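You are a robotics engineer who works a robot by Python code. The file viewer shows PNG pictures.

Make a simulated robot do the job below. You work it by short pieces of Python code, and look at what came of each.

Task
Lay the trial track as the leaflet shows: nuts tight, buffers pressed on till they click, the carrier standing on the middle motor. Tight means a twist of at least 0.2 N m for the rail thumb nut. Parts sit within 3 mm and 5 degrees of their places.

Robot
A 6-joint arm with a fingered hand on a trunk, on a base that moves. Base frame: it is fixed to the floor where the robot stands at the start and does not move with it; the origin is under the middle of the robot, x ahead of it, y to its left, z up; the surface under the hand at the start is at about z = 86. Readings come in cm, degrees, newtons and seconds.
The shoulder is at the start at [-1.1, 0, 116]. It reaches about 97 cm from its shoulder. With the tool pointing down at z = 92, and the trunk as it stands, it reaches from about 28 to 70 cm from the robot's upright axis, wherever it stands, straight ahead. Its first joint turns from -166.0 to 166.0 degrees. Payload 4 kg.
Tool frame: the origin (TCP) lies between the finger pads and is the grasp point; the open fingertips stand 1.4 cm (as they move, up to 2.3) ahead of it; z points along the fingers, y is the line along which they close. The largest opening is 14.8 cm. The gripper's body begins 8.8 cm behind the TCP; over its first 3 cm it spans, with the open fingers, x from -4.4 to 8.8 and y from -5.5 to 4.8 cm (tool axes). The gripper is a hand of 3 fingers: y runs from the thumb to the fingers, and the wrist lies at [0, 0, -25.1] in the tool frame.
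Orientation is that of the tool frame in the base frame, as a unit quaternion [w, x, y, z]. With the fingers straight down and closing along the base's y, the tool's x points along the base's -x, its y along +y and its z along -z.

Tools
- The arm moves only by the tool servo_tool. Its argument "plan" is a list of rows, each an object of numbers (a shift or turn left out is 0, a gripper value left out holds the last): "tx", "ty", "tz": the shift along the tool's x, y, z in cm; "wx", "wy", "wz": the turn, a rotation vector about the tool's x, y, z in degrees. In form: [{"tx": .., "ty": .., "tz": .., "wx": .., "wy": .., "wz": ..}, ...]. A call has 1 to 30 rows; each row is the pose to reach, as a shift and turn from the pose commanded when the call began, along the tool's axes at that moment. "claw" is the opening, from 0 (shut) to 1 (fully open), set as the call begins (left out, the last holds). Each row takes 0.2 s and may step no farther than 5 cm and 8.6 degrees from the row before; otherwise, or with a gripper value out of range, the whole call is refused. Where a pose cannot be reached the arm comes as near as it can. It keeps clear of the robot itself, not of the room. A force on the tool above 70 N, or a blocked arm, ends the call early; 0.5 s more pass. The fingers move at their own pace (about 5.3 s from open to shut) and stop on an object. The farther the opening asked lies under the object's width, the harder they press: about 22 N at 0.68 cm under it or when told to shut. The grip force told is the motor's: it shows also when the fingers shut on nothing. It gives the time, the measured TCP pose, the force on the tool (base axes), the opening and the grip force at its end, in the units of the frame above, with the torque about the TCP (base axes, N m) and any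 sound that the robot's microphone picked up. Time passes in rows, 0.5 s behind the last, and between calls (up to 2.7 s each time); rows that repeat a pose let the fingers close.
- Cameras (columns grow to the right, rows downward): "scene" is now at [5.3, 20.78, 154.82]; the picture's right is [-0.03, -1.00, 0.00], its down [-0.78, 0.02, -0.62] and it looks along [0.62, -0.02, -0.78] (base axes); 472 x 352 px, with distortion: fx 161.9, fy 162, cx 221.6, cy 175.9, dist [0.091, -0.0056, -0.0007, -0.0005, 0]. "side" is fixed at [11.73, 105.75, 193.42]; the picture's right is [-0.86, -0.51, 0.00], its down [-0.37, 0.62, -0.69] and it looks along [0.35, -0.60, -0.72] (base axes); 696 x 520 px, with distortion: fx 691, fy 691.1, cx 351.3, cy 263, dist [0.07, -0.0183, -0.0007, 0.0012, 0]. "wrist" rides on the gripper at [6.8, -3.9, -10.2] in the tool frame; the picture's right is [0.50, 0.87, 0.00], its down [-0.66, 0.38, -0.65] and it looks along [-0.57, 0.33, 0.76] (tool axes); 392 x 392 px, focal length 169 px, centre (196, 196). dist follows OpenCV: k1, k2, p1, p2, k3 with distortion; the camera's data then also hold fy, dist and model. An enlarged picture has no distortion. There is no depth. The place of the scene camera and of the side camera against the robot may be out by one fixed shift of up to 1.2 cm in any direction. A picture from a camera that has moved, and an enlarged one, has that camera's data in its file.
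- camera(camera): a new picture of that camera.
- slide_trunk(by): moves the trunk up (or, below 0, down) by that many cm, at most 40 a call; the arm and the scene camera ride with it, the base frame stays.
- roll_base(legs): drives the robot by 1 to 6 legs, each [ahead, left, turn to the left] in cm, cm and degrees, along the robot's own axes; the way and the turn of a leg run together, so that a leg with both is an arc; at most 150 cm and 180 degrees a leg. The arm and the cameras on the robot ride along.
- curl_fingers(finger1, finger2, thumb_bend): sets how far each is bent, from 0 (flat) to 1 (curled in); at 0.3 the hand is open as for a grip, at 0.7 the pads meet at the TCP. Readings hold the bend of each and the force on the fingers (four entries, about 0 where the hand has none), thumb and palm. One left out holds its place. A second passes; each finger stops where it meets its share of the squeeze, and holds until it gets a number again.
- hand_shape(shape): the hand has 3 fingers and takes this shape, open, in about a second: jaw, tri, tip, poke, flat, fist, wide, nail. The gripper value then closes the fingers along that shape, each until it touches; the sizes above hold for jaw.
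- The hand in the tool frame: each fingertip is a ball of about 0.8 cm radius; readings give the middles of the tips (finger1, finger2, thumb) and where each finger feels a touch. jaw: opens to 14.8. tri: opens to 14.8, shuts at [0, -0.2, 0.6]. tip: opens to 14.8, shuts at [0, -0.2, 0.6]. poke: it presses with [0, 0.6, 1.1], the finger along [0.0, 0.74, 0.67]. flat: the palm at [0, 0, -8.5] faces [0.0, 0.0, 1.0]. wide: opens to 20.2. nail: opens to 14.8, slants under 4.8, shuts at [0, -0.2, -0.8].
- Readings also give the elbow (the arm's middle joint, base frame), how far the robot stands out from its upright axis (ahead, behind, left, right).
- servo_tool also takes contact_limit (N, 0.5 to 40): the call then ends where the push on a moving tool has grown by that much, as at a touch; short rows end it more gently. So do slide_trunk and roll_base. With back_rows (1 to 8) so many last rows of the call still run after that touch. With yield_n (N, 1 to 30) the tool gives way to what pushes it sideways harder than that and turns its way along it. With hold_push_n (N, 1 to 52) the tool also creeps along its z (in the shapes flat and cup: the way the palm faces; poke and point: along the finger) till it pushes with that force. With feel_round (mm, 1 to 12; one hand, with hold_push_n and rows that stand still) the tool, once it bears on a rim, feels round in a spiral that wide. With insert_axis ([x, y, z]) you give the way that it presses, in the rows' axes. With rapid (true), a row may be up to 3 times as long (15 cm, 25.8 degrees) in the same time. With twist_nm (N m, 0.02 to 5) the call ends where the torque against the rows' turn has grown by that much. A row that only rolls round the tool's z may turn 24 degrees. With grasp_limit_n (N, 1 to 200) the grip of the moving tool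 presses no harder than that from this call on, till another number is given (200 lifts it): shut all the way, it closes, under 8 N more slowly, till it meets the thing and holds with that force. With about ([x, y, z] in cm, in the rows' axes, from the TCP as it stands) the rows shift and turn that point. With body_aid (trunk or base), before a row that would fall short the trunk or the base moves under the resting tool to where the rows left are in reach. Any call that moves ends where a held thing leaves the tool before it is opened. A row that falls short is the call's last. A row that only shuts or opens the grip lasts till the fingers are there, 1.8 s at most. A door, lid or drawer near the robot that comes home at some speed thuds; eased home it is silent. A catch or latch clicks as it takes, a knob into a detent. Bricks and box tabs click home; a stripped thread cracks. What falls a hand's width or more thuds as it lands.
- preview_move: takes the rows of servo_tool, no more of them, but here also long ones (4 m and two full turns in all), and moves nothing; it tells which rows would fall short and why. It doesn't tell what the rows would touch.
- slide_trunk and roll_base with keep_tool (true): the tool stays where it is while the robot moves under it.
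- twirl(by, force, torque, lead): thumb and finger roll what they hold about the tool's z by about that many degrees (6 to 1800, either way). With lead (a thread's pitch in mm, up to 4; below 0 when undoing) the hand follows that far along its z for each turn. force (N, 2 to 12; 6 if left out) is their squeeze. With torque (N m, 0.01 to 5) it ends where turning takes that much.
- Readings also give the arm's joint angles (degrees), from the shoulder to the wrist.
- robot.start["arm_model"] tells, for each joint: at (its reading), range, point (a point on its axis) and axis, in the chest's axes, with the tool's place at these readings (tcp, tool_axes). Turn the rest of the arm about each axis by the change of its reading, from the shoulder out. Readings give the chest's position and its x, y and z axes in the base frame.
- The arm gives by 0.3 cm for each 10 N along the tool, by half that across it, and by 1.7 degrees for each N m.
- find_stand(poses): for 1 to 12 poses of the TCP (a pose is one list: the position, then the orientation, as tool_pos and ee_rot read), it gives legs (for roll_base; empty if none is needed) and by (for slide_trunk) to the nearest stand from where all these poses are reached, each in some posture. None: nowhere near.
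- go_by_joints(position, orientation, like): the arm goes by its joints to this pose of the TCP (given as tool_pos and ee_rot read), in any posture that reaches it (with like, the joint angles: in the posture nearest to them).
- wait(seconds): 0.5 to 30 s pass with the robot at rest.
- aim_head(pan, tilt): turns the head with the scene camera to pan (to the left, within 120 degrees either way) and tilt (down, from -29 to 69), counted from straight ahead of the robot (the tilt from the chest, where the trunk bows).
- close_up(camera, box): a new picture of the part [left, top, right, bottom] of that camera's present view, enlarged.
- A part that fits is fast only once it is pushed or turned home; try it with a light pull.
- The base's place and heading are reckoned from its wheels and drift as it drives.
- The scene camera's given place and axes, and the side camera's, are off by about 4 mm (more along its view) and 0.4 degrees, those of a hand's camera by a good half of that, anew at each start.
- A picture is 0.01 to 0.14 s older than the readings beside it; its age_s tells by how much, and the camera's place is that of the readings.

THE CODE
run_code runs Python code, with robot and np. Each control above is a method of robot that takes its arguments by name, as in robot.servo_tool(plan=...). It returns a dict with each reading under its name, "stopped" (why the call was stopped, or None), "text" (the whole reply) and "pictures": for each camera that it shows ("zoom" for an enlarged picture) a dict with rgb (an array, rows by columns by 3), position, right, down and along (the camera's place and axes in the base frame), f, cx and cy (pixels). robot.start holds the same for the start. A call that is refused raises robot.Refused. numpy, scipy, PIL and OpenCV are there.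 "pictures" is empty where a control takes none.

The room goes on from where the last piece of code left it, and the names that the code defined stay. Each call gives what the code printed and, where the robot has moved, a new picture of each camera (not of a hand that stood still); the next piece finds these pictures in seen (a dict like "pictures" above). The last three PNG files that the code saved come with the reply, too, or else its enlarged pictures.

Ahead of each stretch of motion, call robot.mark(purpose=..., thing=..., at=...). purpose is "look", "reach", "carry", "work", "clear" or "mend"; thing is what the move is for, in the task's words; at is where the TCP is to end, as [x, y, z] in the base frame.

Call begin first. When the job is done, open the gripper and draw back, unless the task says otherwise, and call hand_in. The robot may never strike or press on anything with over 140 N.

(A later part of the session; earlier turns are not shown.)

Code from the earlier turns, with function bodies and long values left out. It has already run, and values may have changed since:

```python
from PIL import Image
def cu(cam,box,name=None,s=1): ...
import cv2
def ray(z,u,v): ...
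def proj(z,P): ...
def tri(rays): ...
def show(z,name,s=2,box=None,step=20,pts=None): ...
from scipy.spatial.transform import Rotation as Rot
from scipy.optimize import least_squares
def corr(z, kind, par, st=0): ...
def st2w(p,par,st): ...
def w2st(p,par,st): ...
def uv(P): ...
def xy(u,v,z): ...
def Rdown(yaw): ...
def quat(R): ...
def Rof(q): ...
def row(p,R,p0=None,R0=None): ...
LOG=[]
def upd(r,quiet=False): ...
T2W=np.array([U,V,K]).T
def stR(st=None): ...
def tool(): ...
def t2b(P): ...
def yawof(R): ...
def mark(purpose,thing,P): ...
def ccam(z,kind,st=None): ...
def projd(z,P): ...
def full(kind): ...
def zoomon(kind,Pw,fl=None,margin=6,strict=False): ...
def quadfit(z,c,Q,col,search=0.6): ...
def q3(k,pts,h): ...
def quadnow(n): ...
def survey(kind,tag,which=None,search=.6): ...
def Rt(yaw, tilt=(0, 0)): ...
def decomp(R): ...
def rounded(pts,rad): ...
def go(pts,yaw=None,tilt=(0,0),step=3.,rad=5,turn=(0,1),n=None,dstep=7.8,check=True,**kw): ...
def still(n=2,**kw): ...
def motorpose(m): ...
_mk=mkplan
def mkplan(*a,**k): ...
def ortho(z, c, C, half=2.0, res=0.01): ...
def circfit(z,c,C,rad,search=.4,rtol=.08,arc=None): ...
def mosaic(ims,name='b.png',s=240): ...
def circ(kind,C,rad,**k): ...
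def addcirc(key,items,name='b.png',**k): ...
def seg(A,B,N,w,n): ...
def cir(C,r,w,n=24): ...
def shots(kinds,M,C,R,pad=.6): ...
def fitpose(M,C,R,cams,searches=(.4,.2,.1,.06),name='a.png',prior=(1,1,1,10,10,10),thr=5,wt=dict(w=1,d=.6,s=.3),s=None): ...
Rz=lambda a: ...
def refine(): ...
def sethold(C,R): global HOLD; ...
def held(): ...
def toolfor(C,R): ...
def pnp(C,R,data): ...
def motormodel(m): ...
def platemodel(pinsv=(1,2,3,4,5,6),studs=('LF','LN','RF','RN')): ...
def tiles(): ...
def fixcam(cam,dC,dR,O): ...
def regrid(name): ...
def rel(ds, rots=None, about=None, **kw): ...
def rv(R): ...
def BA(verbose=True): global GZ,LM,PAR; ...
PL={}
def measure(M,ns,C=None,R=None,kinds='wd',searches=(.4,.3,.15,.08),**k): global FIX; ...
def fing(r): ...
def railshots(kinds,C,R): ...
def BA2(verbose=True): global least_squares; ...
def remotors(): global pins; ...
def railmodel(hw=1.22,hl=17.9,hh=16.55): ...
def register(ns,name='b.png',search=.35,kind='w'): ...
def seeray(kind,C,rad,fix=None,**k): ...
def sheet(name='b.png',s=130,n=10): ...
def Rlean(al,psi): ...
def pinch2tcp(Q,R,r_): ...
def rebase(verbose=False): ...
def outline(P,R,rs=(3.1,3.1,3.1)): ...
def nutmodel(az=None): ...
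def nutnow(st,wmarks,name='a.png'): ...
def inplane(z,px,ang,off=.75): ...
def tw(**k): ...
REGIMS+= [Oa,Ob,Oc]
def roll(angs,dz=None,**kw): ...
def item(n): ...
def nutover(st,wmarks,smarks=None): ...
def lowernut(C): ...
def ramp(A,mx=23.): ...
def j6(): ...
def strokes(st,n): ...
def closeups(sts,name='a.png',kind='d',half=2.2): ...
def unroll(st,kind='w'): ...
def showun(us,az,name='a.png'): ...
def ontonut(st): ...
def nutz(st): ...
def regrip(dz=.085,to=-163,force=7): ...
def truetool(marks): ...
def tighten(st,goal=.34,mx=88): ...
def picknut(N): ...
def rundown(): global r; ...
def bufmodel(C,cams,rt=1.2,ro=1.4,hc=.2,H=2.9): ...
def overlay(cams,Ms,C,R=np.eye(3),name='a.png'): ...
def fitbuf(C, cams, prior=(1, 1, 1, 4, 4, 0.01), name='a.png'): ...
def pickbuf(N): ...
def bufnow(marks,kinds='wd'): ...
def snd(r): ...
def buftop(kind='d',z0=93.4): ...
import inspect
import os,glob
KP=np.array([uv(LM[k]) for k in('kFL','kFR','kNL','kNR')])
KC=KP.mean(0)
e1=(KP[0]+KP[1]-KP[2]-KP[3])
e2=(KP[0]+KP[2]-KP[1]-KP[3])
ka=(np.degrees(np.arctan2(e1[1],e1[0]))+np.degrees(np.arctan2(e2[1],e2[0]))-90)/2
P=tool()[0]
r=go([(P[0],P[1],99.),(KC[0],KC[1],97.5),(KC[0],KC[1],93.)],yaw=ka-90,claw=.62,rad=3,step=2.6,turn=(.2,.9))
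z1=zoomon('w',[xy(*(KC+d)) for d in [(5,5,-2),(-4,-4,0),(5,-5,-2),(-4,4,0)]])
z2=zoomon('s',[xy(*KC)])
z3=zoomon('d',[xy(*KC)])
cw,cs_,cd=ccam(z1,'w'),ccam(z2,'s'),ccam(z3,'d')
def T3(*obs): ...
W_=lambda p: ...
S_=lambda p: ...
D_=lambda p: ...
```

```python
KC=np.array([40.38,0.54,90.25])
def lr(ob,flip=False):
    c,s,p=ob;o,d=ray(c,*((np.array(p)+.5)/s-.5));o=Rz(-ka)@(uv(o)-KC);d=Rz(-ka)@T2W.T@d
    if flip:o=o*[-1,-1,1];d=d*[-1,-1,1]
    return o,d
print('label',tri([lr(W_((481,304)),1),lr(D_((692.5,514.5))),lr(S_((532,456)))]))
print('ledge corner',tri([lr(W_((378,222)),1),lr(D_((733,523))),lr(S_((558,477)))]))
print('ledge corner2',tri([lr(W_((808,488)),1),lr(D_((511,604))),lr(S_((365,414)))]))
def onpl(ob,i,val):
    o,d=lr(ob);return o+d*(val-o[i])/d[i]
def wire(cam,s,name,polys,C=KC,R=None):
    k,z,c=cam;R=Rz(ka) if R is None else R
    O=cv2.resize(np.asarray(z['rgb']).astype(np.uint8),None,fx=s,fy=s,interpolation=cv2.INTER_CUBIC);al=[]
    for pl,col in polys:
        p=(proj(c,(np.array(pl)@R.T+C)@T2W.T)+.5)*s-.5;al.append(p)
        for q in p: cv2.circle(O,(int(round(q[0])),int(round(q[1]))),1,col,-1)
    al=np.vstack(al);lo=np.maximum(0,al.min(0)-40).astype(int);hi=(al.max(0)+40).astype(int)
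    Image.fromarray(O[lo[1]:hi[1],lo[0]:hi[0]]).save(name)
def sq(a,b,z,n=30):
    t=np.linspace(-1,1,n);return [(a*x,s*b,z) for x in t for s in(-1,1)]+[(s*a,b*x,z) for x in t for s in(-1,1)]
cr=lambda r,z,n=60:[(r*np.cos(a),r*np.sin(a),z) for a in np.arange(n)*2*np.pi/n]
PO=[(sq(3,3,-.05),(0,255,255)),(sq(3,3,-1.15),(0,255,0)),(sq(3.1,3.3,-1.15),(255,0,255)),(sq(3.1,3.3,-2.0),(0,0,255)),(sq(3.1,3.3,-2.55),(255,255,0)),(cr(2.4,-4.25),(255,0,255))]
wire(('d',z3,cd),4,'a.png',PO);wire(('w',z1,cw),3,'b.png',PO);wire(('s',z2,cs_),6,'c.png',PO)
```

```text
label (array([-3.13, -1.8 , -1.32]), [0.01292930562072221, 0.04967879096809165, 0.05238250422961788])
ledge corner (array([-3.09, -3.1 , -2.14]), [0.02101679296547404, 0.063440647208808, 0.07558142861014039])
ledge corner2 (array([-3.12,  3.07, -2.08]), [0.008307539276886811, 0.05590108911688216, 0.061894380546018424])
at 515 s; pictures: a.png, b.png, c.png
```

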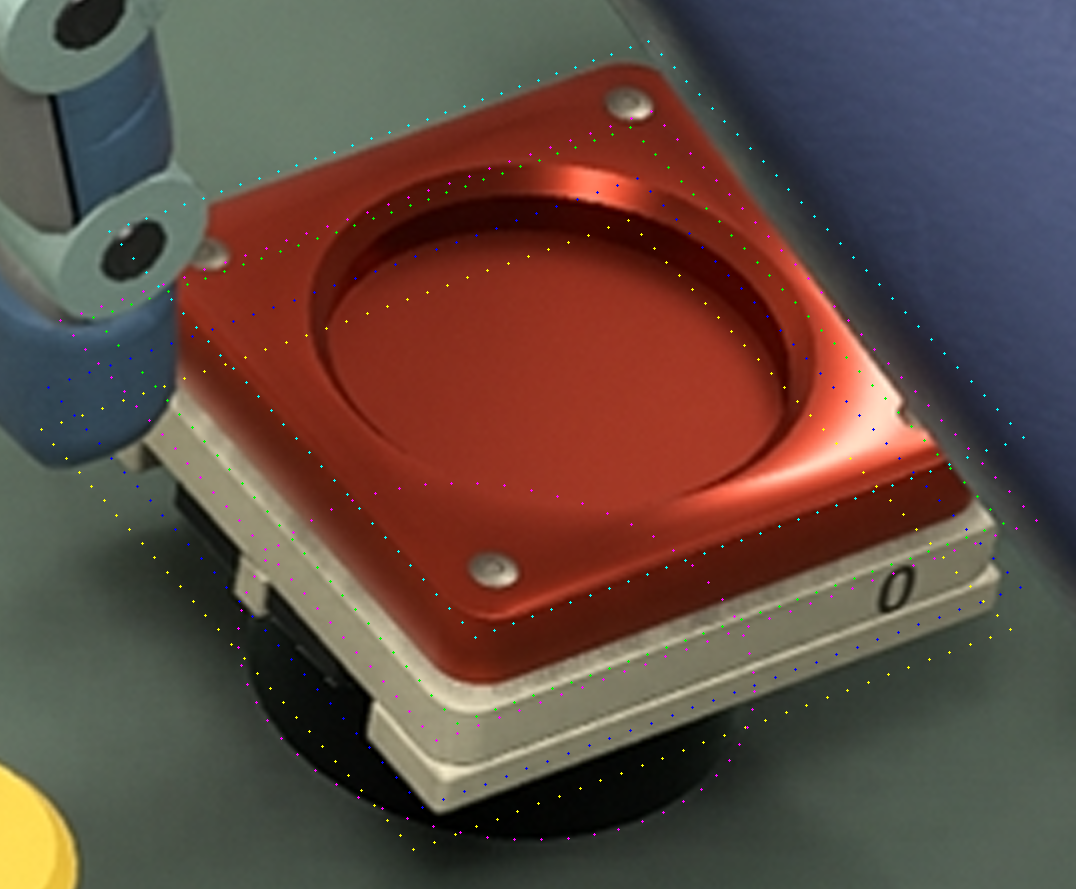

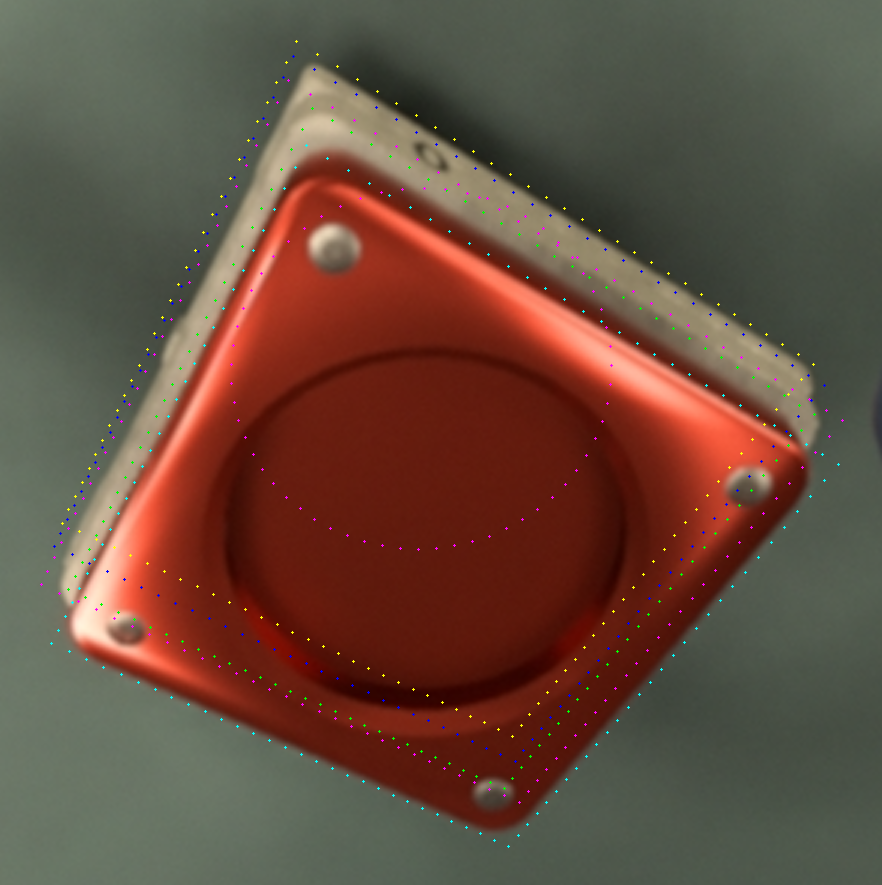

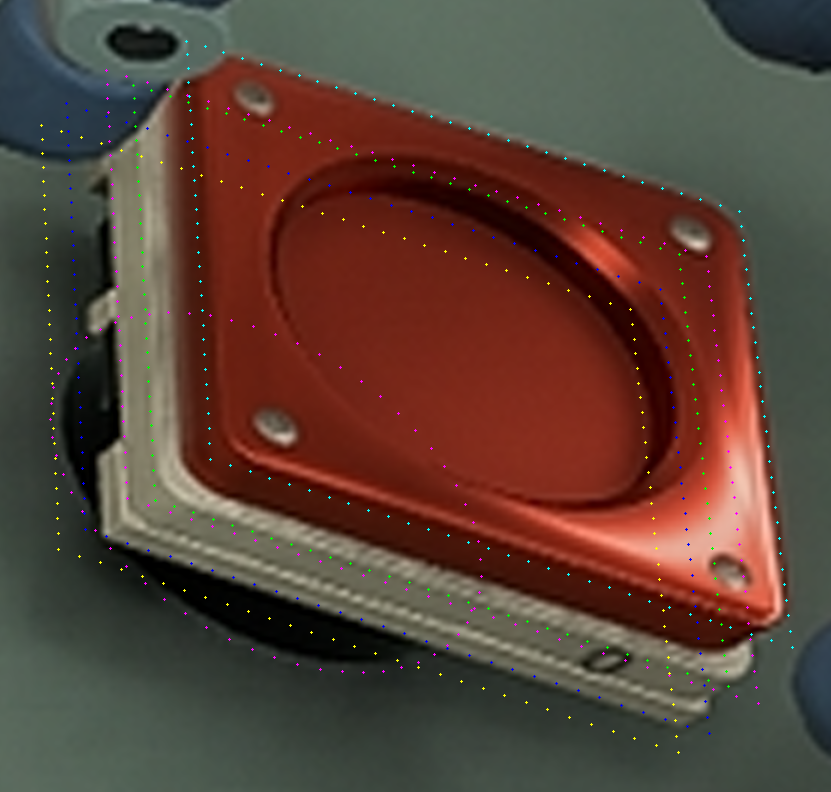

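```python
for i,l in enumerate(LOG[:75]):
    if l['grasp_force']>1: print(l['time_s'],l['shape'],l['width'],l['grasp_force'],l.get('finger forces'),l.get('fingertips'),l.get('touch'),l.get('bend'))
print(LOG[-1].keys())
```

```text
, -3.52, 0.44]] [[2.79, 1.83, 0.44], [-2.75, 1.82, 0.5], [-0.02, -2.97, 0.46]] [0.54, 0.54, 0.55]
17.1 jaw 5.6 22.0 [21.6, 21.6, 0.1, 0.0, 9.0, 0.0] [[3.35, 1.91, 0.61], [-3.37, 1.92, 0.58], [0.06, -3.06, 0.44]] [[2.8, 1.94, 0.58], [-2.86, 1.96, 0.56], [-0.02, -2.44, 0.47]] [0.54, 0.54, 0.56]
18.6 jaw 5.58 22.0 [22.5, 22.7, 0.0, 0.0, 6.7, 0.0] [[3.21, 1.92, 0.57], [-3.37, 1.92, 0.58], [0.06, -3.06, 0.44]] [[2.79, 1.87, 0.59], [-2.79, 1.84, 0.64], [0.01, -2.53, 0.58]] [0.54, 0.54, 0.56]
20.9 jaw 5.51 21.9 [22.7, 23.2, 0.1, 0.0, 5.9, 0.1] [[3.21, 1.92, 0.57], [-3.26, 1.94, 0.56], [0.03, -2.97, 0.53]] [[2.76, 1.91, 0.45], [-2.9, 1.9, 0.49], [-0.02, -2.6, 0.45]] [0.54, 0.54, 0.57]
22.3 fingers 5.97 1.5 [0.0, 0.1, 0.0, 0.0, 2.4, 0.1] [[4.18, 2.53, 0.6], [-4.31, 2.4, 0.58], [-0.05, -3.54, 0.44]] [None, None, [-0.05, -4.36, 0.67]] [0.48, 0.48, 0.53]
29.0 jaw 5.63 21.6 [17.3, 17.7, 0.0, 0.0, 17.1, 0.0] [[3.14, 1.67, 0.49], [-3.51, 1.77, 0.49], [-0.01, -3.18, 0.51]] [[2.56, 1.72, 0.53], [-2.93, 1.71, 0.42], [-0.01, -2.73, 0.45]] [0.56, 0.53, 0.56]
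32.0 jaw 5.63 21.9 [20.6, 20.9, 0.1, 0.0, 14.6, 0.0] [[3.09, 1.79, 0.52], [-3.42, 2.01, 0.59], [-0.04, -3.04, 0.52]] [[2.56, 1.73, 0.44], [-2.97, 2.08, 0.6], [0.0, -2.6, 0.5]] [0.55, 0.53, 0.56]
35.1 jaw 5.59 21.9 [22.0, 22.2, 0.0, 0.0, 11.9, 0.0] [[3.09, 1.79, 0.52], [-3.42, 2.01, 0.59], [-0.04, -3.04, 0.52]] [[2.53, 1.75, 0.49], [-3.05, 1.95, 0.6], [0.01, -2.63, 0.5]] [0.55, 0.53, 0.56]
43.6 jaw 6.25 21.8 [13.7, 13.7, 0.0, 0.0, 26.2, 0.1] [[2.13, 2.07, 0.25], [-2.22, 2.12, 0.2], [-0.02, -4.47, 0.6]] [[2.05, 1.58, 0.31], [-2.22, 1.59, 0.22], [-0.01, -4.03, 0.58]] [0.6, 0.59, 0.5]
44.9 jaw 6.44 22.2 [15.1, 15.7, 0.0, 0.0, 30.9, 0.1] [[2.28, 1.69, 0.41], [-2.2, 1.61, 0.29], [0.07, -4.86, 0.6]] [[2.3, 1.18, 0.43], [-2.24, 1.18, 0.32], [0.03, -4.43, 0.53]] [0.6, 0.6, 0.49]
49.1 jaw 6.47 21.6 [14.8, 15.7, 0.0, 0.0, 30.5, 0.0] [[2.28, 1.69, 0.41], [-2.2, 1.61, 0.29], [0.07, -4.86, 0.6]] [[2.39, 1.19, 0.44], [-2.23, 1.11, 0.33], [0.05, -4.39, 0.59]] [0.6, 0.6, 0.48]
53.1 jaw 6.48 21.6 [14.5, 16.5, 0.0, 0.1, 30.7, 0.0] [[2.28, 1.69, 0.41], [-2.2, 1.61, 0.29], [0.07, -4.86, 0.6]] [[2.22, 1.21, 0.44], [-2.27, 1.14, 0.26], [0.0, -4.42, 0.59]] [0.6, 0.6, 0.48]
63.6 jaw 3.08 22.1 [14.2, 16.7, 0.1, 0.1, 21.3, 0.1] [[0.87, 0.85, 0.12], [-0.39, 0.74, 0.22], [0.03, -2.76, 0.52]] [[0.65, 0.55, 0.29], [-0.26, 0.58, 0.34], [0.03, -2.22, 0.47]] [0.71, 0.71, 0.59]
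65.8 fingers 3.85 1.9 [0.1, 0.0, 0.0, 0.0, 3.3, 0.1] [[3.17, 2.2, -0.13], [-3.1, 2.4, 0.29], [-0.04, -1.94, 0.73]] [None, None, [0.22, -1.97, 1.45]] [0.55, 0.54, 0.65]
68.7 fingers 3.66 9.4 [4.3, 4.5, 0.0, 0.0, 10.7, 0.0] [[3.64, 2.51, 0.59], [-3.59, 2.48, 0.64], [0.04, -1.2, 0.77]] [[3.56, 1.9, 0.59], [-3.57, 1.93, 0.62], [0.04, -0.78, 0.72]] [0.51, 0.51, 0.68]
69.9 fingers 3.72 8.5 [4.2, 4.2, 0.0, 0.0, 8.3, 0.0] [[3.64, 2.51, 0.59], [-3.59, 2.48, 0.64], [0.02, -1.32, 0.75]] [[3.58, 1.9, 0.59], [-3.59, 1.85, 0.65], [-0.07, -0.68, 0.66]] [0.51, 0.51, 0.69]
74.4 fingers 3.68 8.4 [4.3, 4.2, 0.0, 0.0, 8.3, 0.0] [[3.64, 2.51, 0.59], [-3.59, 2.48, 0.64], [0.02, -1.32, 0.75]] [[3.61, 1.86, 0.57], [-3.55, 1.91, 0.56], [0.01, -0.78, 0.64]] [0.51, 0.51, 0.69]
76.8 fingers 3.68 8.8 [4.4, 4.6, 0.0, 0.1, 8.7, 0.0] [[3.64, 2.51, 0.59], [-3.59, 2.48, 0.64], [0.02, -1.32, 0.75]] [[3.58, 1.83, 0.64], [-3.6, 1.91, 0.58], [-0.03, -0.67, 0.67]] [0.51, 0.51, 0.69]
78.7 fingers 3.67 8.7 [4.4, 4.3, 0.0, 0.0, 8.5, 0.0] [[3.64, 2.51, 0.59], [-3.59, 2.48, 0.64], [0.02, -1.32, 0.75]] [[3.61, 1.85, 0.56], [-3.56, 1.89, 0.73], [0.01, -0.73, 0.71]] [0.51, 0.51, 0.69]
80.5 fingers 3.67 9.0 [4.6, 4.6, 0.0, 0.1, 8.8, 0.1] [[3.64, 2.44, 0.62], [-3.59, 2.48, 0.64], [0.02, -1.32, 0.75]] [[3.61, 1.9, 0.66], [-3.64, 1.89, 0.68], [0.03, -0.68, 0.66]] [0.51, 0.51, 0.69]
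93.7 fingers 2.38 6.2 [3.9, 0.0, 0.1, 0.1, 7.3, 0.0] [[1.5, 0.96, 0.83], [-2.6, 1.57, 0.59], [0.07, -2.51, 0.96]] [[1.37, 0.44, 0.75], None, [0.23, -2.4, 1.42]] [0.63, 0.58, 0.64]
95.0 fingers 2.41 3.1 [3.1, 0.1, 0.1, 0.1, 3.1, 0.0] [[1.58, 0.91, 0.9], [-2.6, 1.57, 0.59], [-0.04, -2.66, 0.98]] [[1.41, 0.29, 0.77], None, [0.11, -2.1, 1.12]] [0.63, 0.58, 0.64]
95.9 fingers 2.32 7.1 [6.9, 0.0, 0.0, 0.1, 7.2, 0.1] [[1.61, 1.32, 0.92], [-2.6, 1.57, 0.59], [-0.01, -2.19, 1.06]] [[1.52, 0.83, 0.86], None, [0.2, -1.54, 1.11]] [0.62, 0.58, 0.67]
98.1 fingers 2.29 7.3 [7.1, 0.0, 0.0, 0.1, 7.2, 0.0] [[1.7, 1.22, 0.95], [-2.6, 1.57, 0.59], [-0.03, -2.26, 1.1]] [[1.5, 0.73, 0.82], None, [0.13, -1.71, 1.03]] [0.62, 0.58, 0.67]
100.9 fingers 2.28 7.8 [7.7, 0.0, 0.0, 0.0, 8.0, 0.0] [[1.7, 1.22, 0.95], [-2.6, 1.57, 0.59], [0.07, -2.13, 0.98]] [[1.51, 0.74, 0.85], None, [0.19, -1.66, 1.06]] [0.62, 0.58, 0.67]
102.9 fingers 2.25 8.1 [7.8, 0.0, 0.0, 0.1, 7.3, 0.0] [[1.67, 1.13, 1.02], [-2.6, 1.57, 0.59], [0.04, -2.17, 1.1]] [[1.55, 0.7, 0.84], None, [0.31, -1.62, 1.05]] [0.62, 0.58, 0.67]
111.1 fingers 3.67 9.4 [4.4, 4.6, 0.1, 0.1, 10.6, 0.0] [[3.6, 2.5, 0.61], [-3.63, 2.59, 0.57], [0.01, -1.2, 0.64]] [[3.63, 1.99, 0.66], [-3.53, 1.95, 0.6], [0.04, -0.7, 0.66]] [0.51, 0.51, 0.69]
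115.7 fingers 3.64 9.9 [5.1, 4.6, 0.0, 0.0, 9.7, 0.0] [[3.6, 2.5, 0.61], [-3.63, 2.59, 0.57], [-0.04, -1.12, 0.78]] [[3.52, 1.97, 0.55], [-3.57, 1.97, 0.59], [-0.02, -0.56, 0.7]] [0.51, 0.51, 0.69]
119.0 fingers 3.66 10.5 [5.4, 4.9, 0.0, 0.0, 10.7, 0.1] [[3.61, 2.6, 0.57], [-3.63, 2.59, 0.57], [-0.07, -1.1, 0.58]] [[3.63, 1.98, 0.74], [-3.59, 2.02, 0.55], [-0.03, -0.61, 0.62]] [0.51, 0.51, 0.69]
119.8 fingers 4.77 2.5 [2.7, 2.5, 0.0, 0.0, 0.0, 0.1] [[3.65, 2.27, 0.55], [-3.63, 2.28, 0.59], [-0.05, -2.89, 0.55]] [[3.59, 1.66, 0.56], [-3.58, 1.64, 0.56], None] [0.51, 0.51, 0.58]
131.4 nail 2.06 7.1 [5.6, 5.8, 0.0, 0.1, 4.3, 0.1] [[1.49, 0.81, -0.89], [-1.57, 0.8, -0.81], [0.01, -1.76, -0.85]] [[0.97, 0.51, -0.96], [-0.9, 0.75, -0.81], [0.07, -1.22, -0.93]] [0.71, 0.71, 0.57]
135.8 nail 2.03 7.0 [6.2, 5.7, 0.0, 0.0, 3.8, 0.2] [[1.49, 0.81, -0.89], [-1.45, 0.81, -0.94], [0.01, -1.76, -0.85]] [[1.05, 0.53, -0.9], [-0.89, 0.67, -0.88], [0.12, -1.11, -0.88]] [0.71, 0.71, 0.57]
138.4 nail 2.04 7.4 [6.2, 5.8, 0.0, 0.1, 5.8, 0.0] [[1.49, 0.81, -0.89], [-1.5, 0.8, -0.9], [0.01, -1.76, -0.85]] [[0.99, 0.49, -0.92], [-0.92, 0.65, -0.83], [0.16, -1.33, -0.68]] [0.71, 0.71, 0.57]
140.0 nail 2.01 7.0 [5.7, 5.6, 0.0, 0.0, 3.9, 0.0] [[1.49, 0.81, -0.89], [-1.5, 0.79, -0.77], [0.01, -1.76, -0.85]] [[0.98, 0.52, -0.93], [-0.88, 0.61, -0.83], [0.13, -1.21, -0.87]] [0.71, 0.71, 0.58]
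252.9 nail 1.98 14.0 [11.4, 10.3, 0.1, 0.0, 9.3, 0.1] [[1.46, 0.84, -0.76], [-1.5, 0.74, -0.87], [-0.04, -1.68, -0.87]] [[1.08, 0.43, -0.63], [-0.99, 0.66, -0.68], [0.25, -1.09, -0.68]] [0.71, 0.71, 0.58]
255.9 nail 1.87 20.3 [19.1, 13.3, 0.0, 0.1, 19.0, 0.0] [[1.69, 0.71, -0.79], [-1.35, 0.85, -0.88], [-0.04, -1.68, -0.87]] [[1.18, 0.67, -0.45], [-0.62, 0.8, -0.48], [0.15, -1.19, -0.47]] [0.7, 0.72, 0.58]
266.0 nail 2.09 6.7 [5.4, 5.0, 0.1, 0.1, 4.5, 0.0] [[1.5, 0.83, -0.92], [-1.5, 0.81, -0.81], [0.02, -1.95, -0.98]] [[1.01, 0.61, -0.89], [-0.91, 0.63, -0.85], [0.09, -1.3, -0.94]] [0.71, 0.71, 0.57]
272.5 nail 2.11 6.9 [5.2, 4.9, 0.0, 0.1, 4.3, 0.0] [[1.5, 0.83, -0.92], [-1.5, 0.81, -0.81], [0.02, -1.95, -0.98]] [[0.98, 0.65, -0.9], [-0.9, 0.6, -0.9], [0.14, -1.35, -0.88]] [0.71, 0.71, 0.57]
275.0 nail 2.15 6.1 [4.7, 5.0, 0.1, 0.0, 3.4, 0.0] [[1.5, 0.83, -0.92], [-1.5, 0.81, -0.81], [0.02, -1.95, -0.98]] [[0.98, 0.5, -0.93], [-0.91, 0.59, -0.91], [0.08, -1.28, -0.83]] [0.71, 0.71, 0.57]
278.4 nail 2.08 7.1 [5.4, 4.9, 0.0, 0.0, 4.4, 0.0] [[1.5, 0.83, -0.92], [-1.5, 0.81, -0.81], [0.02, -1.95, -0.98]] [[1.07, 0.64, -0.85], [-0.94, 0.51, -0.87], [0.08, -1.26, -0.84]] [0.71, 0.71, 0.57]
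dict_keys(['stopped', 'text', 'time_s', 'tool_pos', 'ee_rot', 'wrist_force', 'wrist_torque', 'width', 'grasp_force', 'shape', 'bend', 'finger forces', 'fingertips', 'joint angles', 'elbow', "joints allow a turn about the tool's z of", 'trunk travel left (down, up)', 'robot x, y, heading', 'stands out', 'chest position', 'chest axes', 'head pan, tilt'])
at 515 s; pictures: none, as the robot has not moved
```

```python
RIV=np.array([[2.35,2.35,0],[2.35,-2.35,0],[-2.35,2.35,0],[-2.35,-2.35,0]])
def rivets(cams,C,R,search=.55,name='a.png'):
    obs=[];out=[]
    for k,z,c in cams:
        I=cv2.resize(np.asarray(z['rgb']).astype(np.float32),None,fx=3,fy=3,interpolation=cv2.INTER_CUBIC);I=np.clip(cv2.GaussianBlur(I,(0,0),1.2),1,255)
        q=I[...,1]/I[...,0];n,lab,st,ce=cv2.connectedComponentsWithStats((q>.56).astype(np.uint8));O=I.astype(np.uint8).copy();ps=[]
        for i,a in enumerate(RIV):
            Pw=T2W@(R@a+C);p=(proj(c,Pw)+.5)*3-.5;sc=3*c['f']/((Pw-c['position'])@c['along']);ps.append(p)
            A=st[:,4]/sc**2;dd=np.linalg.norm(ce-p,axis=1)/sc;ok=np.where((A>.05)&(A<.25)&(dd<search))[0]
            cv2.drawMarker(O,tuple(int(round(x)) for x in p),(0,255,255),cv2.MARKER_TILTED_CROSS,8)
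            if len(ok):
                j=ok[dd[ok].argmin()];obs.append((k,c,i,(ce[j]+.5)/3-.5,sc/3));cv2.drawMarker(O,tuple(int(round(x)) for x in ce[j]),(0,0,255),cv2.MARKER_CROSS,12)
        ps=np.array(ps);m=ps.mean(0);h=np.ptp(ps,axis=0).max()*1.05
        out.append(np.array(Image.fromarray(O).transform((520,520),Image.EXTENT,(m[0]-h,m[1]-h,m[0]+h,m[1]+h),Image.BICUBIC)))
    if name: Image.fromarray(np.hstack(out)).save(name)
    return obs
def ksolve(obs,C,R,prior=(1,1,1,3,3,10)):
    wt=dict(w=.015,d=.035,s=.06)
    def f(x):
        Rr=Rot.from_rotvec(np.radians(x[3:])).as_matrix()@R
        return np.r_[np.concatenate([(proj(c,T2W@(Rr@RIV[i]+C+x[:3]))-p)/sc/wt[k] for k,c,i,p,sc in obs]),x/np.array(prior)]
    s=least_squares(f,np.zeros(6));x=s.x;Rr=Rot.from_rotvec(np.radians(x[3:])).as_matrix()@R
    print(''.join(o[0] for o in obs),'C',C+x[:3],'rot',rv(Rr),'rms %.2f'%np.sqrt(np.mean(s.fun[:-6]**2)));return C+x[:3],Rr
KM=cir([0,0,0],5.5,None)+cir([0,0,-4.2],3,None)
refine();cams=shots('wds',KM,KC,Rz(ka));obs=rivets(cams,KC,Rz(ka))
Ca,Ra=ksolve(obs,KC,Rz(ka));Cw,Rw=ksolve([o for o in obs if o[0]=='w'],KC,Rz(ka),prior=(1,1,1,.3,.3,10));print(tool()[0],decomp(tool()[1]))
```

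```text
wwwddsss C [40.4   0.54 90.24] rot [ -0.22   0.11 -24.39] rms 0.99
www C [40.46  0.56 90.34] rot [  0.04  -0.16 -24.41] rms 0.41
[40.21  0.69 93.18] (np.float64(-114.33276249064714), array([-0.06,  0.19]))
at 515 s; pictures: a.png
```

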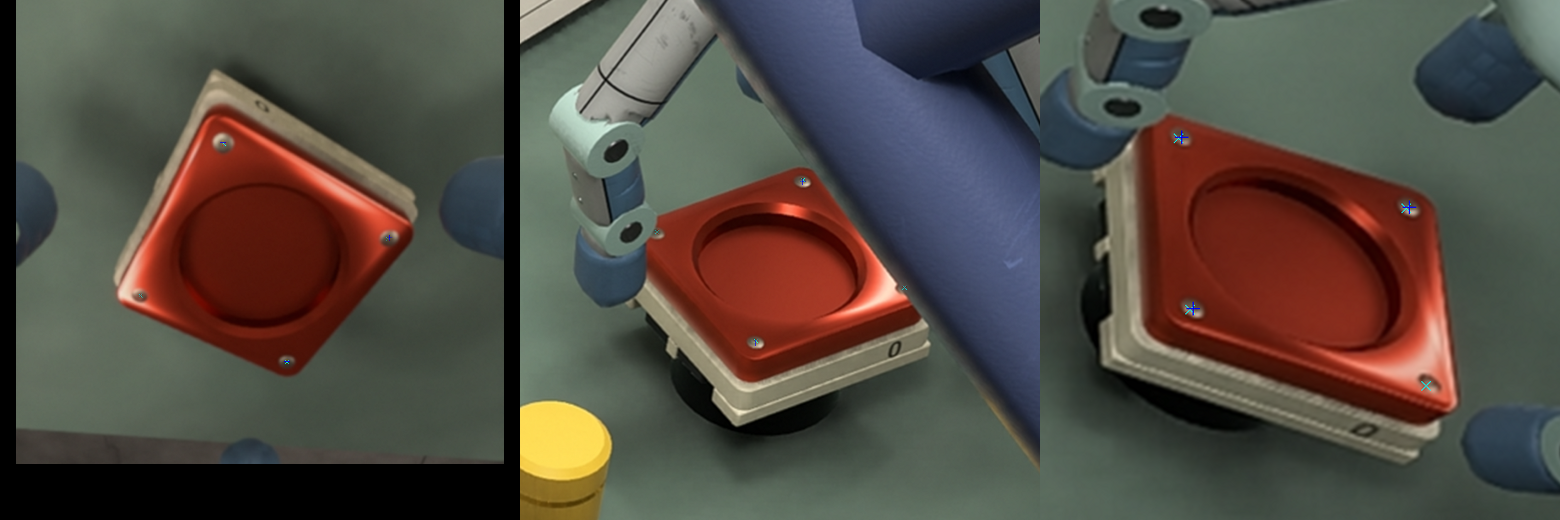

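```python
G=np.array([40.48,.64,89.5])
mark('reach','carrier',G)
r=go([(G[0],G[1],91.8),G],yaw=-114.4,step=1.3,rad=1,claw=.56);fing(r)
refine();cams=shots('wds',KM,Ca,Ra);obs=rivets(cams,Ca,Ra)
Cw,Rw=ksolve([o for o in obs if o[0]=='w'],Ca,Rz(ka),prior=(1,1,1,.3,.3,10));sethold(Cw,Rw)
```

```text
t 516.4 uv [40.56  0.74 89.35] yaw -114.74 tilt [-0.23  0.03] F [0.2, -0.5, -1.3] T [0.01, 0.01, 0.01] w 8.38 g 0.1 stop None
[0.1, 0.0, 0.0, 0.0, 0.0, 0.0] [[4.46, 2.54, 0.67], [-4.38, 2.55, 0.62], [0.01, -4.92, 0.63]] None [0.47, 0.47, 0.48]
wwww C [40.5   0.55 90.35] rot [ -0.13  -0.07 -24.02] rms 0.40
in hand [ 0.02  0.2  -1.  ]
at 516 s; pictures: scene, wrist, side, a.png
```

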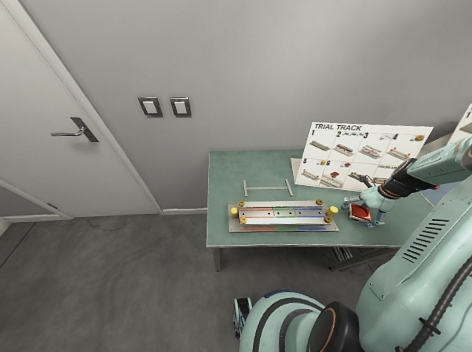

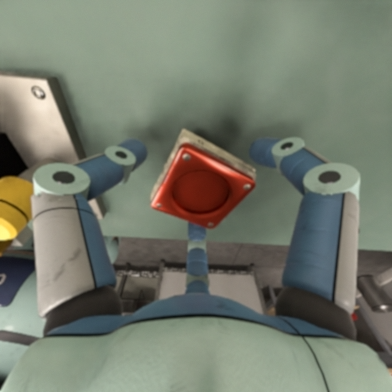

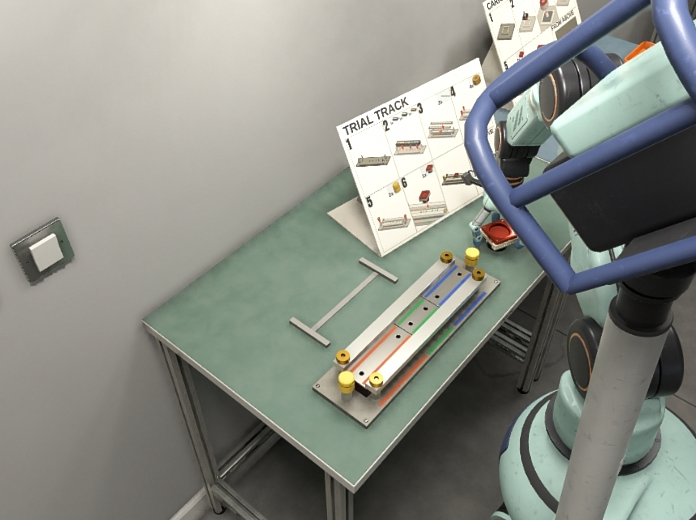

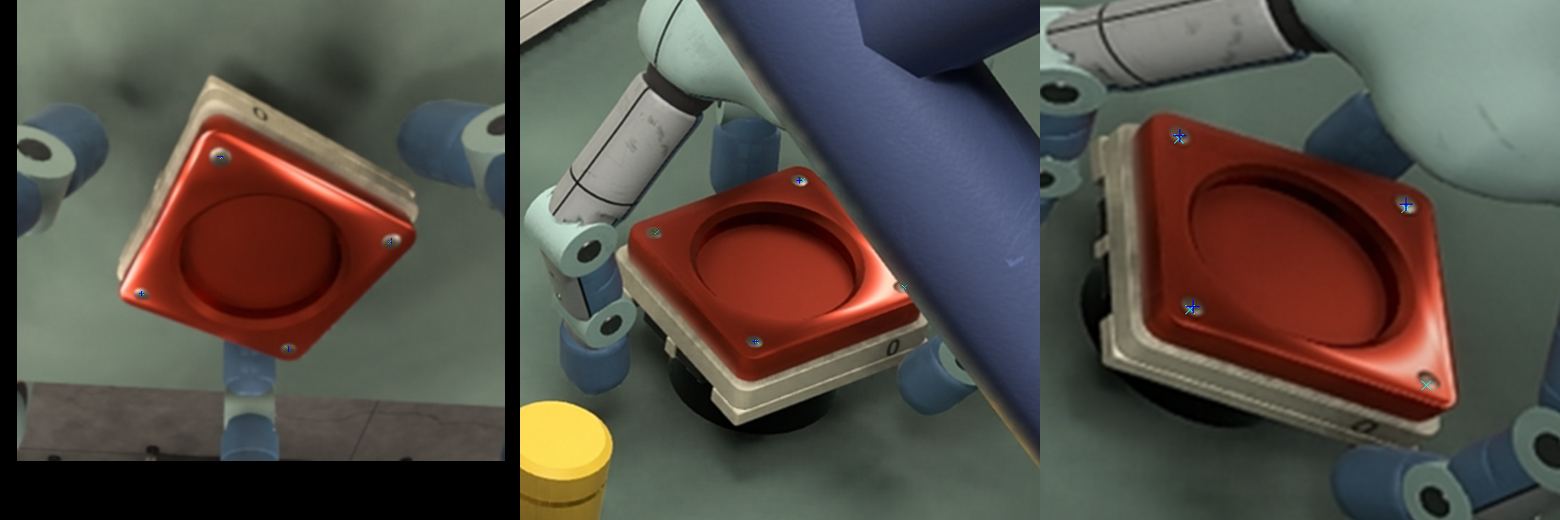

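```python
r=rel([[0,0,.2]]*5,rots=[[0,0,.5]]*5,claw=.30,grasp_limit_n=14);fing(r);snd(r)
refine();cams=shots('wds',KM,Ca,Ra);obs=rivets(cams,Ca,Ra,search=.8)
Cw,Rw=ksolve([o for o in obs if o[0]=='w'],Ca,Rz(ka));sethold(Cw,Rw);ksolve(obs,Ca,Ra)
```

```text
t 517.5 uv [40.64  0.7  89.47] yaw -114.16 tilt [-0.23  0.03] F [-0.6, 0.8, 0.6] T [0.0, -0.03, 0.0] w 6.31 g 13.9 stop None
[10.8, 11.0, 0.0, 0.0, 8.9, 0.1] [[3.54, 1.87, 0.43], [-3.59, 1.92, 0.55], [0.04, -3.61, 0.58]] [[3.12, 1.9, 0.54], [-3.08, 1.86, 0.57], [-0.04, -3.08, 0.55]] [0.52, 0.52, 0.54]
['mean force: [-0.11, -0.06, -0.12]']
www C [40.56  0.81 90.27] rot [  0.07  -0.07 -23.84] rms 0.01
in hand [-0.13 -0.06 -0.8 ]
wwwddsss C [40.59  0.82 90.32] rot [  0.23  -0.37 -23.88] rms 0.69
at 518 s; pictures: scene, wrist, side, a.png
```

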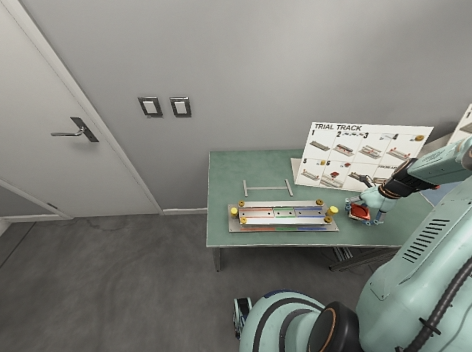

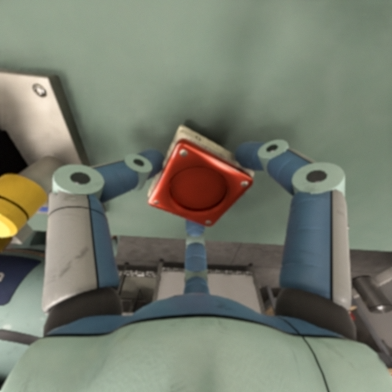

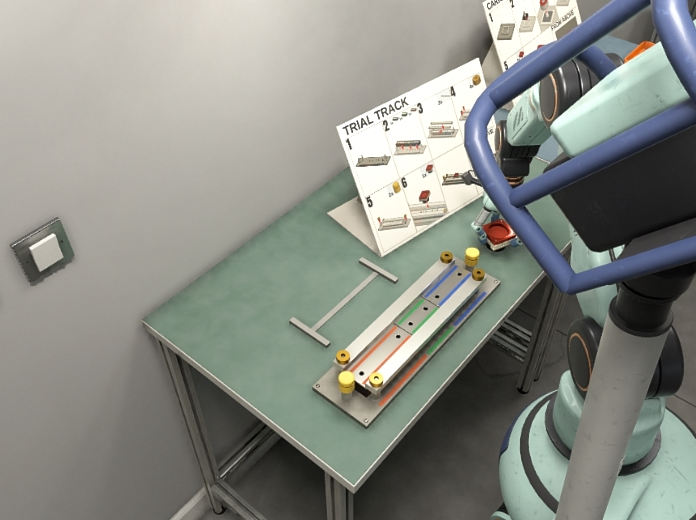

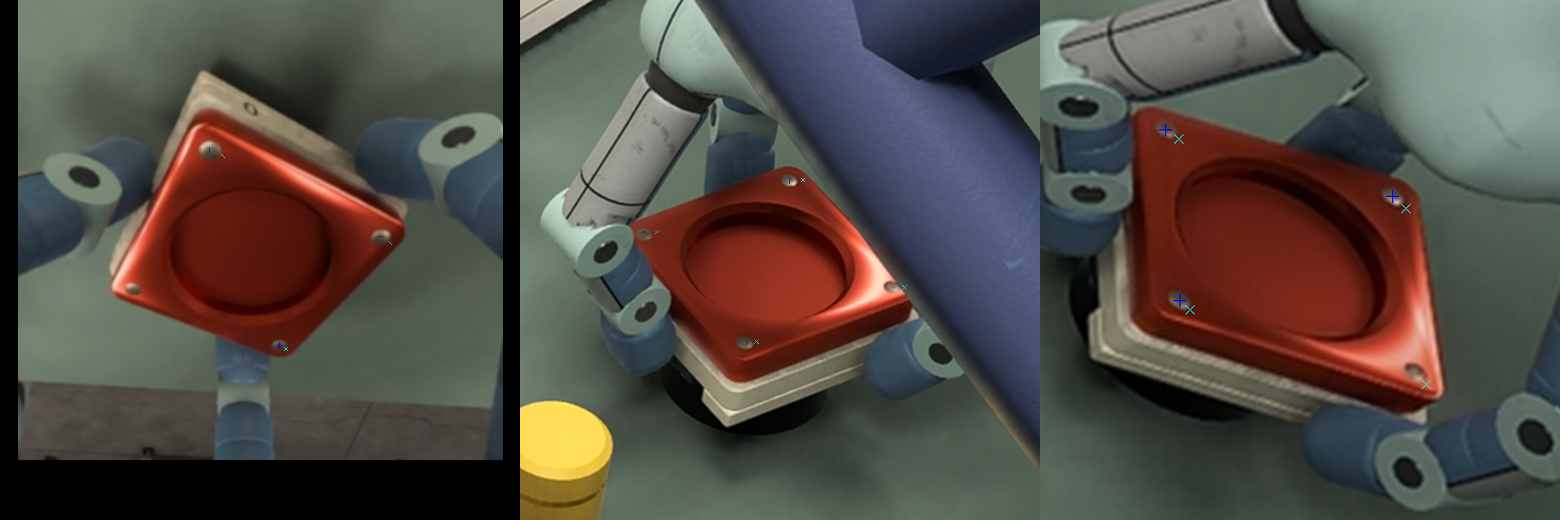

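```python
TK=(uv(LM['p3'])+uv(LM['p4']))/2;TK[2]=94.28;print(TK,PL.get('MgL'),PL.get('MgR'))
tra=np.degrees(np.arctan2(-(uv(LM['poL'])-uv(LM['poR']))[0],(uv(LM['poL'])-uv(LM['poR']))[1]));print(tra)
Pt,Rt_=toolfor(TK+[0,0,2.3],Rz(tra));yw,tl=decomp(Rt_);print(Pt,yw,tl)
P=tool()[0]
mark('carry','carrier',toolfor(TK,Rz(tra))[0])
r=go([(P[0],P[1],100.3),(Pt[0],Pt[1],100.),Pt],yaw=yw,step=2.8,rad=4,turn=(.15,.8));fing(r);snd(r)
refine();C,R=held();cams=shots('wds',KM,C,R);obs=rivets(cams,C,R,search=.8)
Cw,Rw=ksolve([o for o in obs if o[0]=='w'],C,R);sethold(Cw,Rw);ksolve(obs,C,R)
```

```text
[39.93 31.67 94.28] (array([39.93, 34.1 , 90.03]), 0.465, None) (array([39.93, 29.1 , 90.03]), 0.465, None)
-0.10296461132134596
[40.05 31.61 95.78] -90.59293986394806 [-0.18 -0.08]
t 521.5 uv [39.88 31.7  95.74] yaw -90.63 tilt [ 0.26 -0.32] F [0.4, -0.3, -2.2] T [-0.02, 0.0, 0.0] w 6.16 g 14.4 stop None
[12.8, 12.8, 0.0, 0.1, 8.1, 0.0] [[3.58, 1.91, 0.58], [-3.6, 2.01, 0.6], [0.07, -3.48, 0.51]] [[3.13, 1.89, 0.61], [-3.08, 2.0, 0.62], [-0.03, -2.92, 0.49]] [0.52, 0.52, 0.54]
[]
wwww C [39.86 31.55 96.59] rot [-0.49 -0.21  0.3 ] rms 0.41
in hand [-0.02  0.15 -0.85]
wwwwdddss C [39.9  31.59 96.64] rot [-0.13 -0.5   0.25] rms 1.43
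at 522 s; pictures: scene, wrist, side, a.png
```

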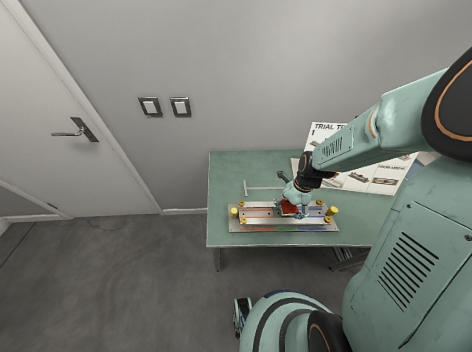

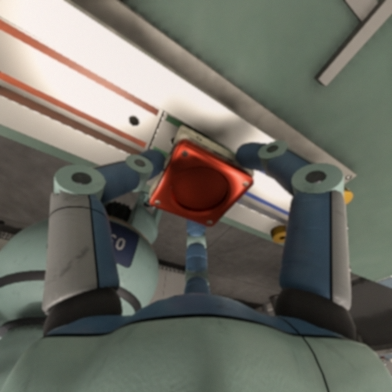

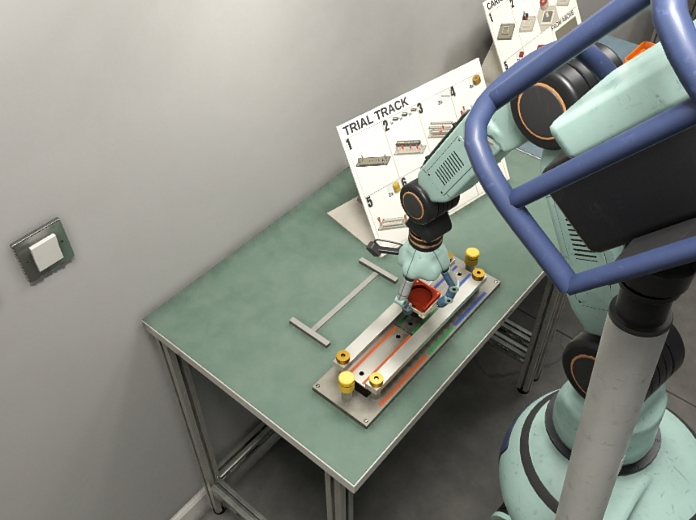

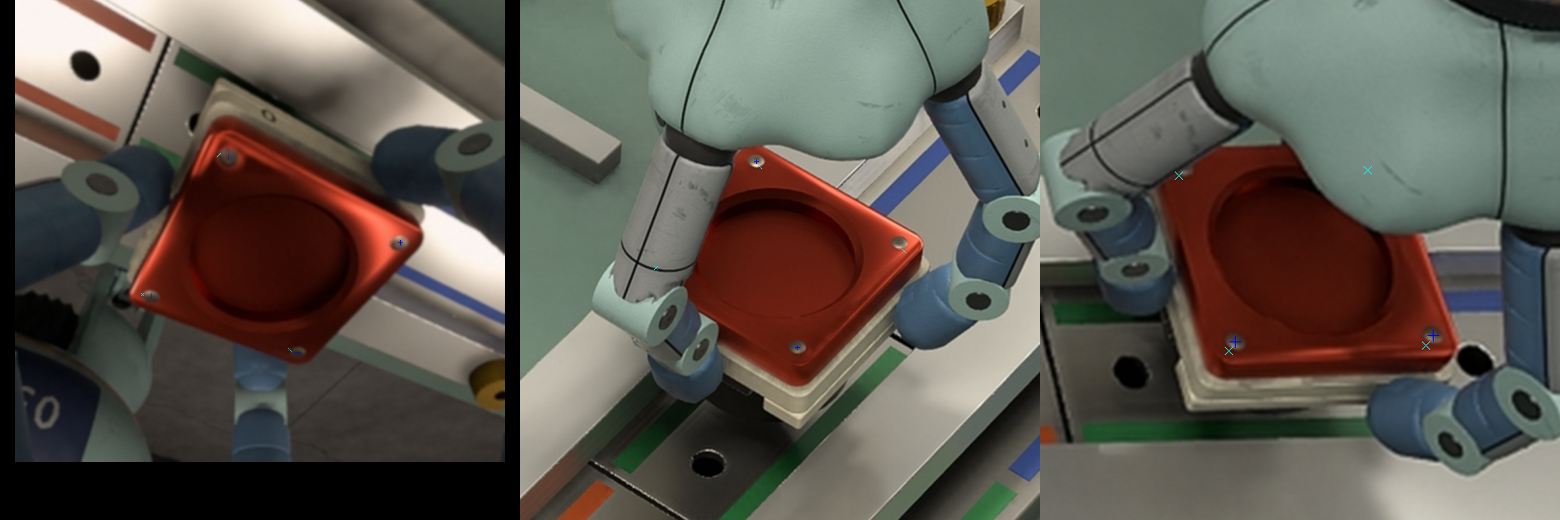

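```python
fw=register(['MoR','NRN'],'b.png',search=.4);fd=register(['MgL','MoR','MoL'],'c.png',search=.4,kind='d');REGIMS.clear()
cams2=[fixcam(c_,*fw) for c_ in cams];obs=rivets(cams2,Cw,Rw,search=.8,name=None)
C1,R1=ksolve([o for o in obs if o[0]=='w'],Cw,Rw);C2,R2=ksolve([o for o in obs if o[0] in 'wd'],Cw,Rw)
print('foot',C2+R2@[0,0,-4.25])
```

```text
reg w [-0.19 -0.06  0.1  -0.02  0.03  0.02] {'MoR': 0.0, 'NRN': 0.0}
reg d [-0.01 -0.01 -0.02  0.03 -0.    0.03] {'MgL': 0.01, 'MoR': 0.01, 'MoL': 0.0}
wwww C [40.04 31.61 96.5 ] rot [-0.48 -0.24  0.27] rms 0.41
wwwwddd C [40.02 31.59 96.46] rot [-0.53  0.02  0.26] rms 0.60
foot [40.02 31.55 92.21]
at 522 s; pictures: b.png, c.png
```

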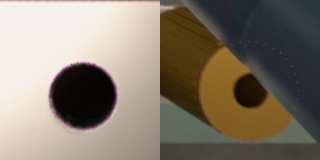

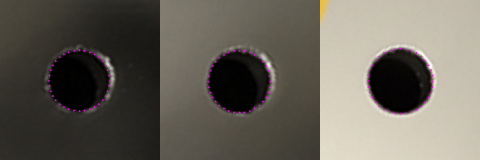

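```python
TK[1]=31.64
zs=np.arange(.25,2.8,.25)
r=rel([[-.04,.06,-z] for z in zs],rots=[[.35,.1,-.3]]*len(zs),contact_limit=3.5);fing(r);snd(r)
refine();C,R=held();cams=shots('wds',KM,C,R);obs=rivets(cams,C,R,search=.8)
Cw,Rw=ksolve([o for o in obs if o[0]=='w'],C,R);sethold(Cw,Rw);ksolve(obs,C,R)
ksolve([o for o in obs if o[0]=='d'],TK,np.eye(3),prior=(1,1,.02,.2,.2,10))
```

```text
t 524.1 uv [39.86 31.78 93.76] yaw -90.74 tilt [0. 0.] F [-0.2, -0.1, -1.0] T [-0.03, 0.0, -0.01] w 6.15 g 13.3 stop stopped in row 10: the force on the tool changed by as much as was asked; the commanded pose now lies on the row's line, as far along as the tool got
[12.8, 12.5, 0.0, 0.0, 7.3, 0.1] [[3.57, 2.06, 0.63], [-3.74, 1.95, 0.64], [-0.06, -3.39, 0.41]] [[3.08, 2.12, 0.6], [-3.1, 2.0, 0.67], [-0.01, -2.78, 0.47]] [0.52, 0.52, 0.55]
["stopped in row 10: the force on the tool changed by as much as was asked; the commanded pose now lies on the row's line, as far along as the tool got"]
wwww C [39.86 31.5  94.54] rot [ 0.27 -0.6  -0.56] rms 0.39
in hand [ 0.    0.28 -0.78]
wwwwdddss C [39.86 31.51 94.53] rot [ 0.38 -0.56 -0.62] rms 0.93
ddd C [39.96 31.42 94.28] rot [ 0.02 -0.   -0.66] rms 0.17
at 524 s; pictures: scene, wrist, side, a.png
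```

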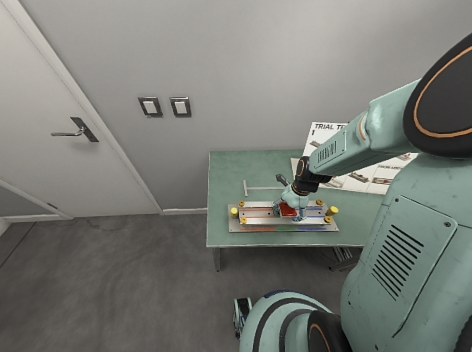

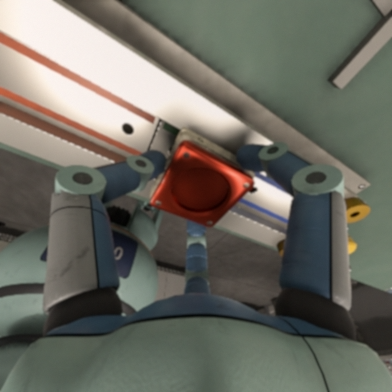

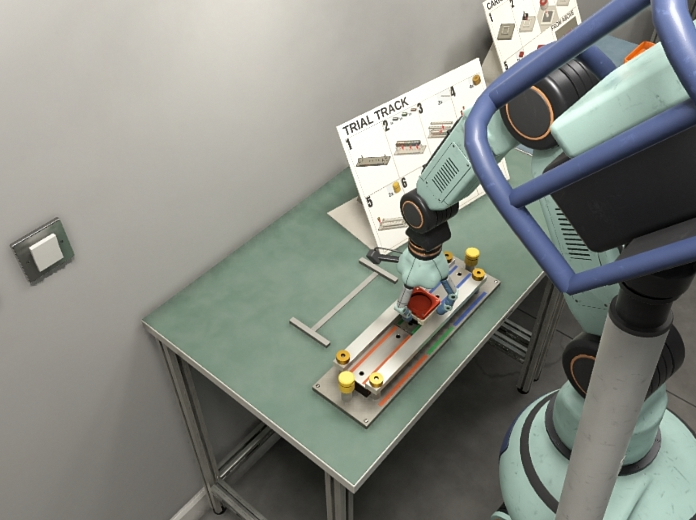

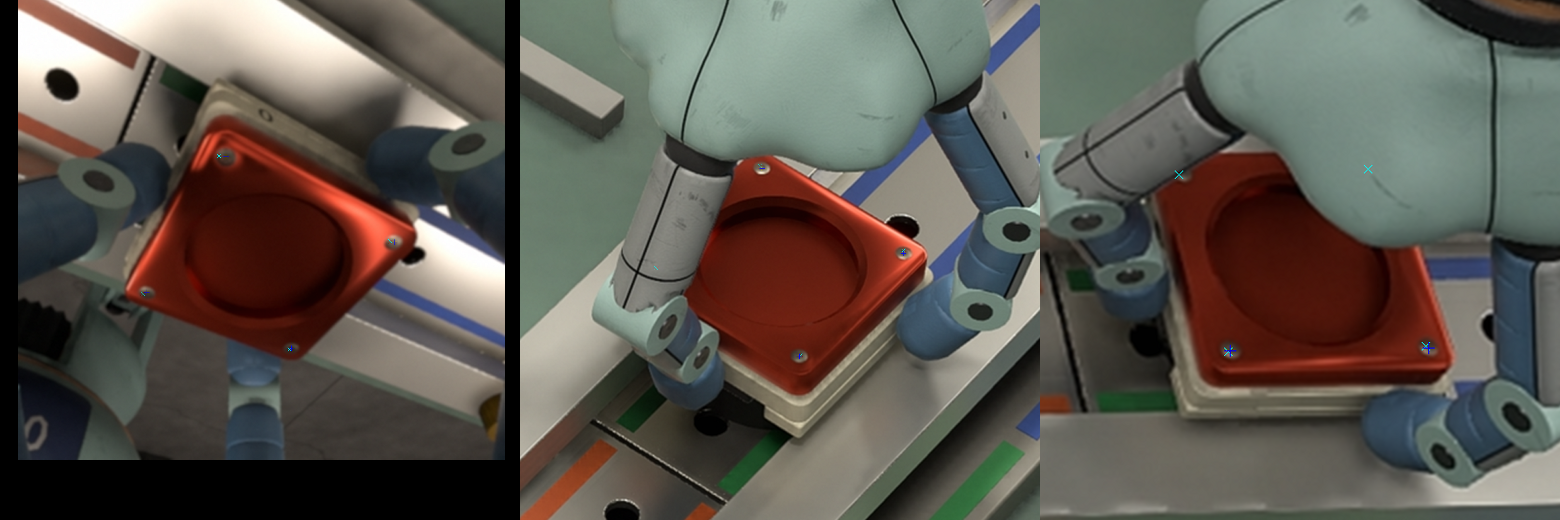

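```python
r=rel([[.04,.12,-.05],[.04,.12,-.18],[.04,.12,-.27]],rots=[[0,.2,.4]]*3);fing(r);snd(r)
refine();C,R=held();cams=shots('wds',KM,C,R);obs=rivets(cams,C,R,search=.8)
Cw,Rw=ksolve([o for o in obs if o[0]=='w'],C,R);sethold(Cw,Rw);ksolve(obs,C,R)
ksolve([o for o in obs if o[0]=='d'],TK,np.eye(3),prior=(1,1,.02,.2,.2,10))
```

```text
t 525.0 uv [39.9  31.8  93.65] yaw -90.28 tilt [0. 0.] F [-0.4, 0.3, 6.4] T [-0.08, 0.04, 0.01] w 6.15 g 13.6 stop None
[13.5, 13.3, 0.1, 0.1, 7.8, 0.0] [[3.57, 2.06, 0.63], [-3.56, 2.01, 0.55], [-0.06, -3.39, 0.41]] [[3.06, 2.15, 0.63], [-3.09, 2.0, 0.61], [-0.04, -2.78, 0.51]] [0.52, 0.52, 0.55]
[]
wwww C [39.99 31.58 94.55] rot [-0.03 -0.57  0.06] rms 0.42
in hand [ 0.09  0.22 -0.9 ]
wwwwdddss C [39.98 31.57 94.52] rot [ 0.01 -0.42  0.02] rms 0.90
ddd C [40.06 31.47 94.28] rot [ 0.01 -0.    0.07] rms 0.09
at 525 s; pictures: scene, wrist, side, a.png
```

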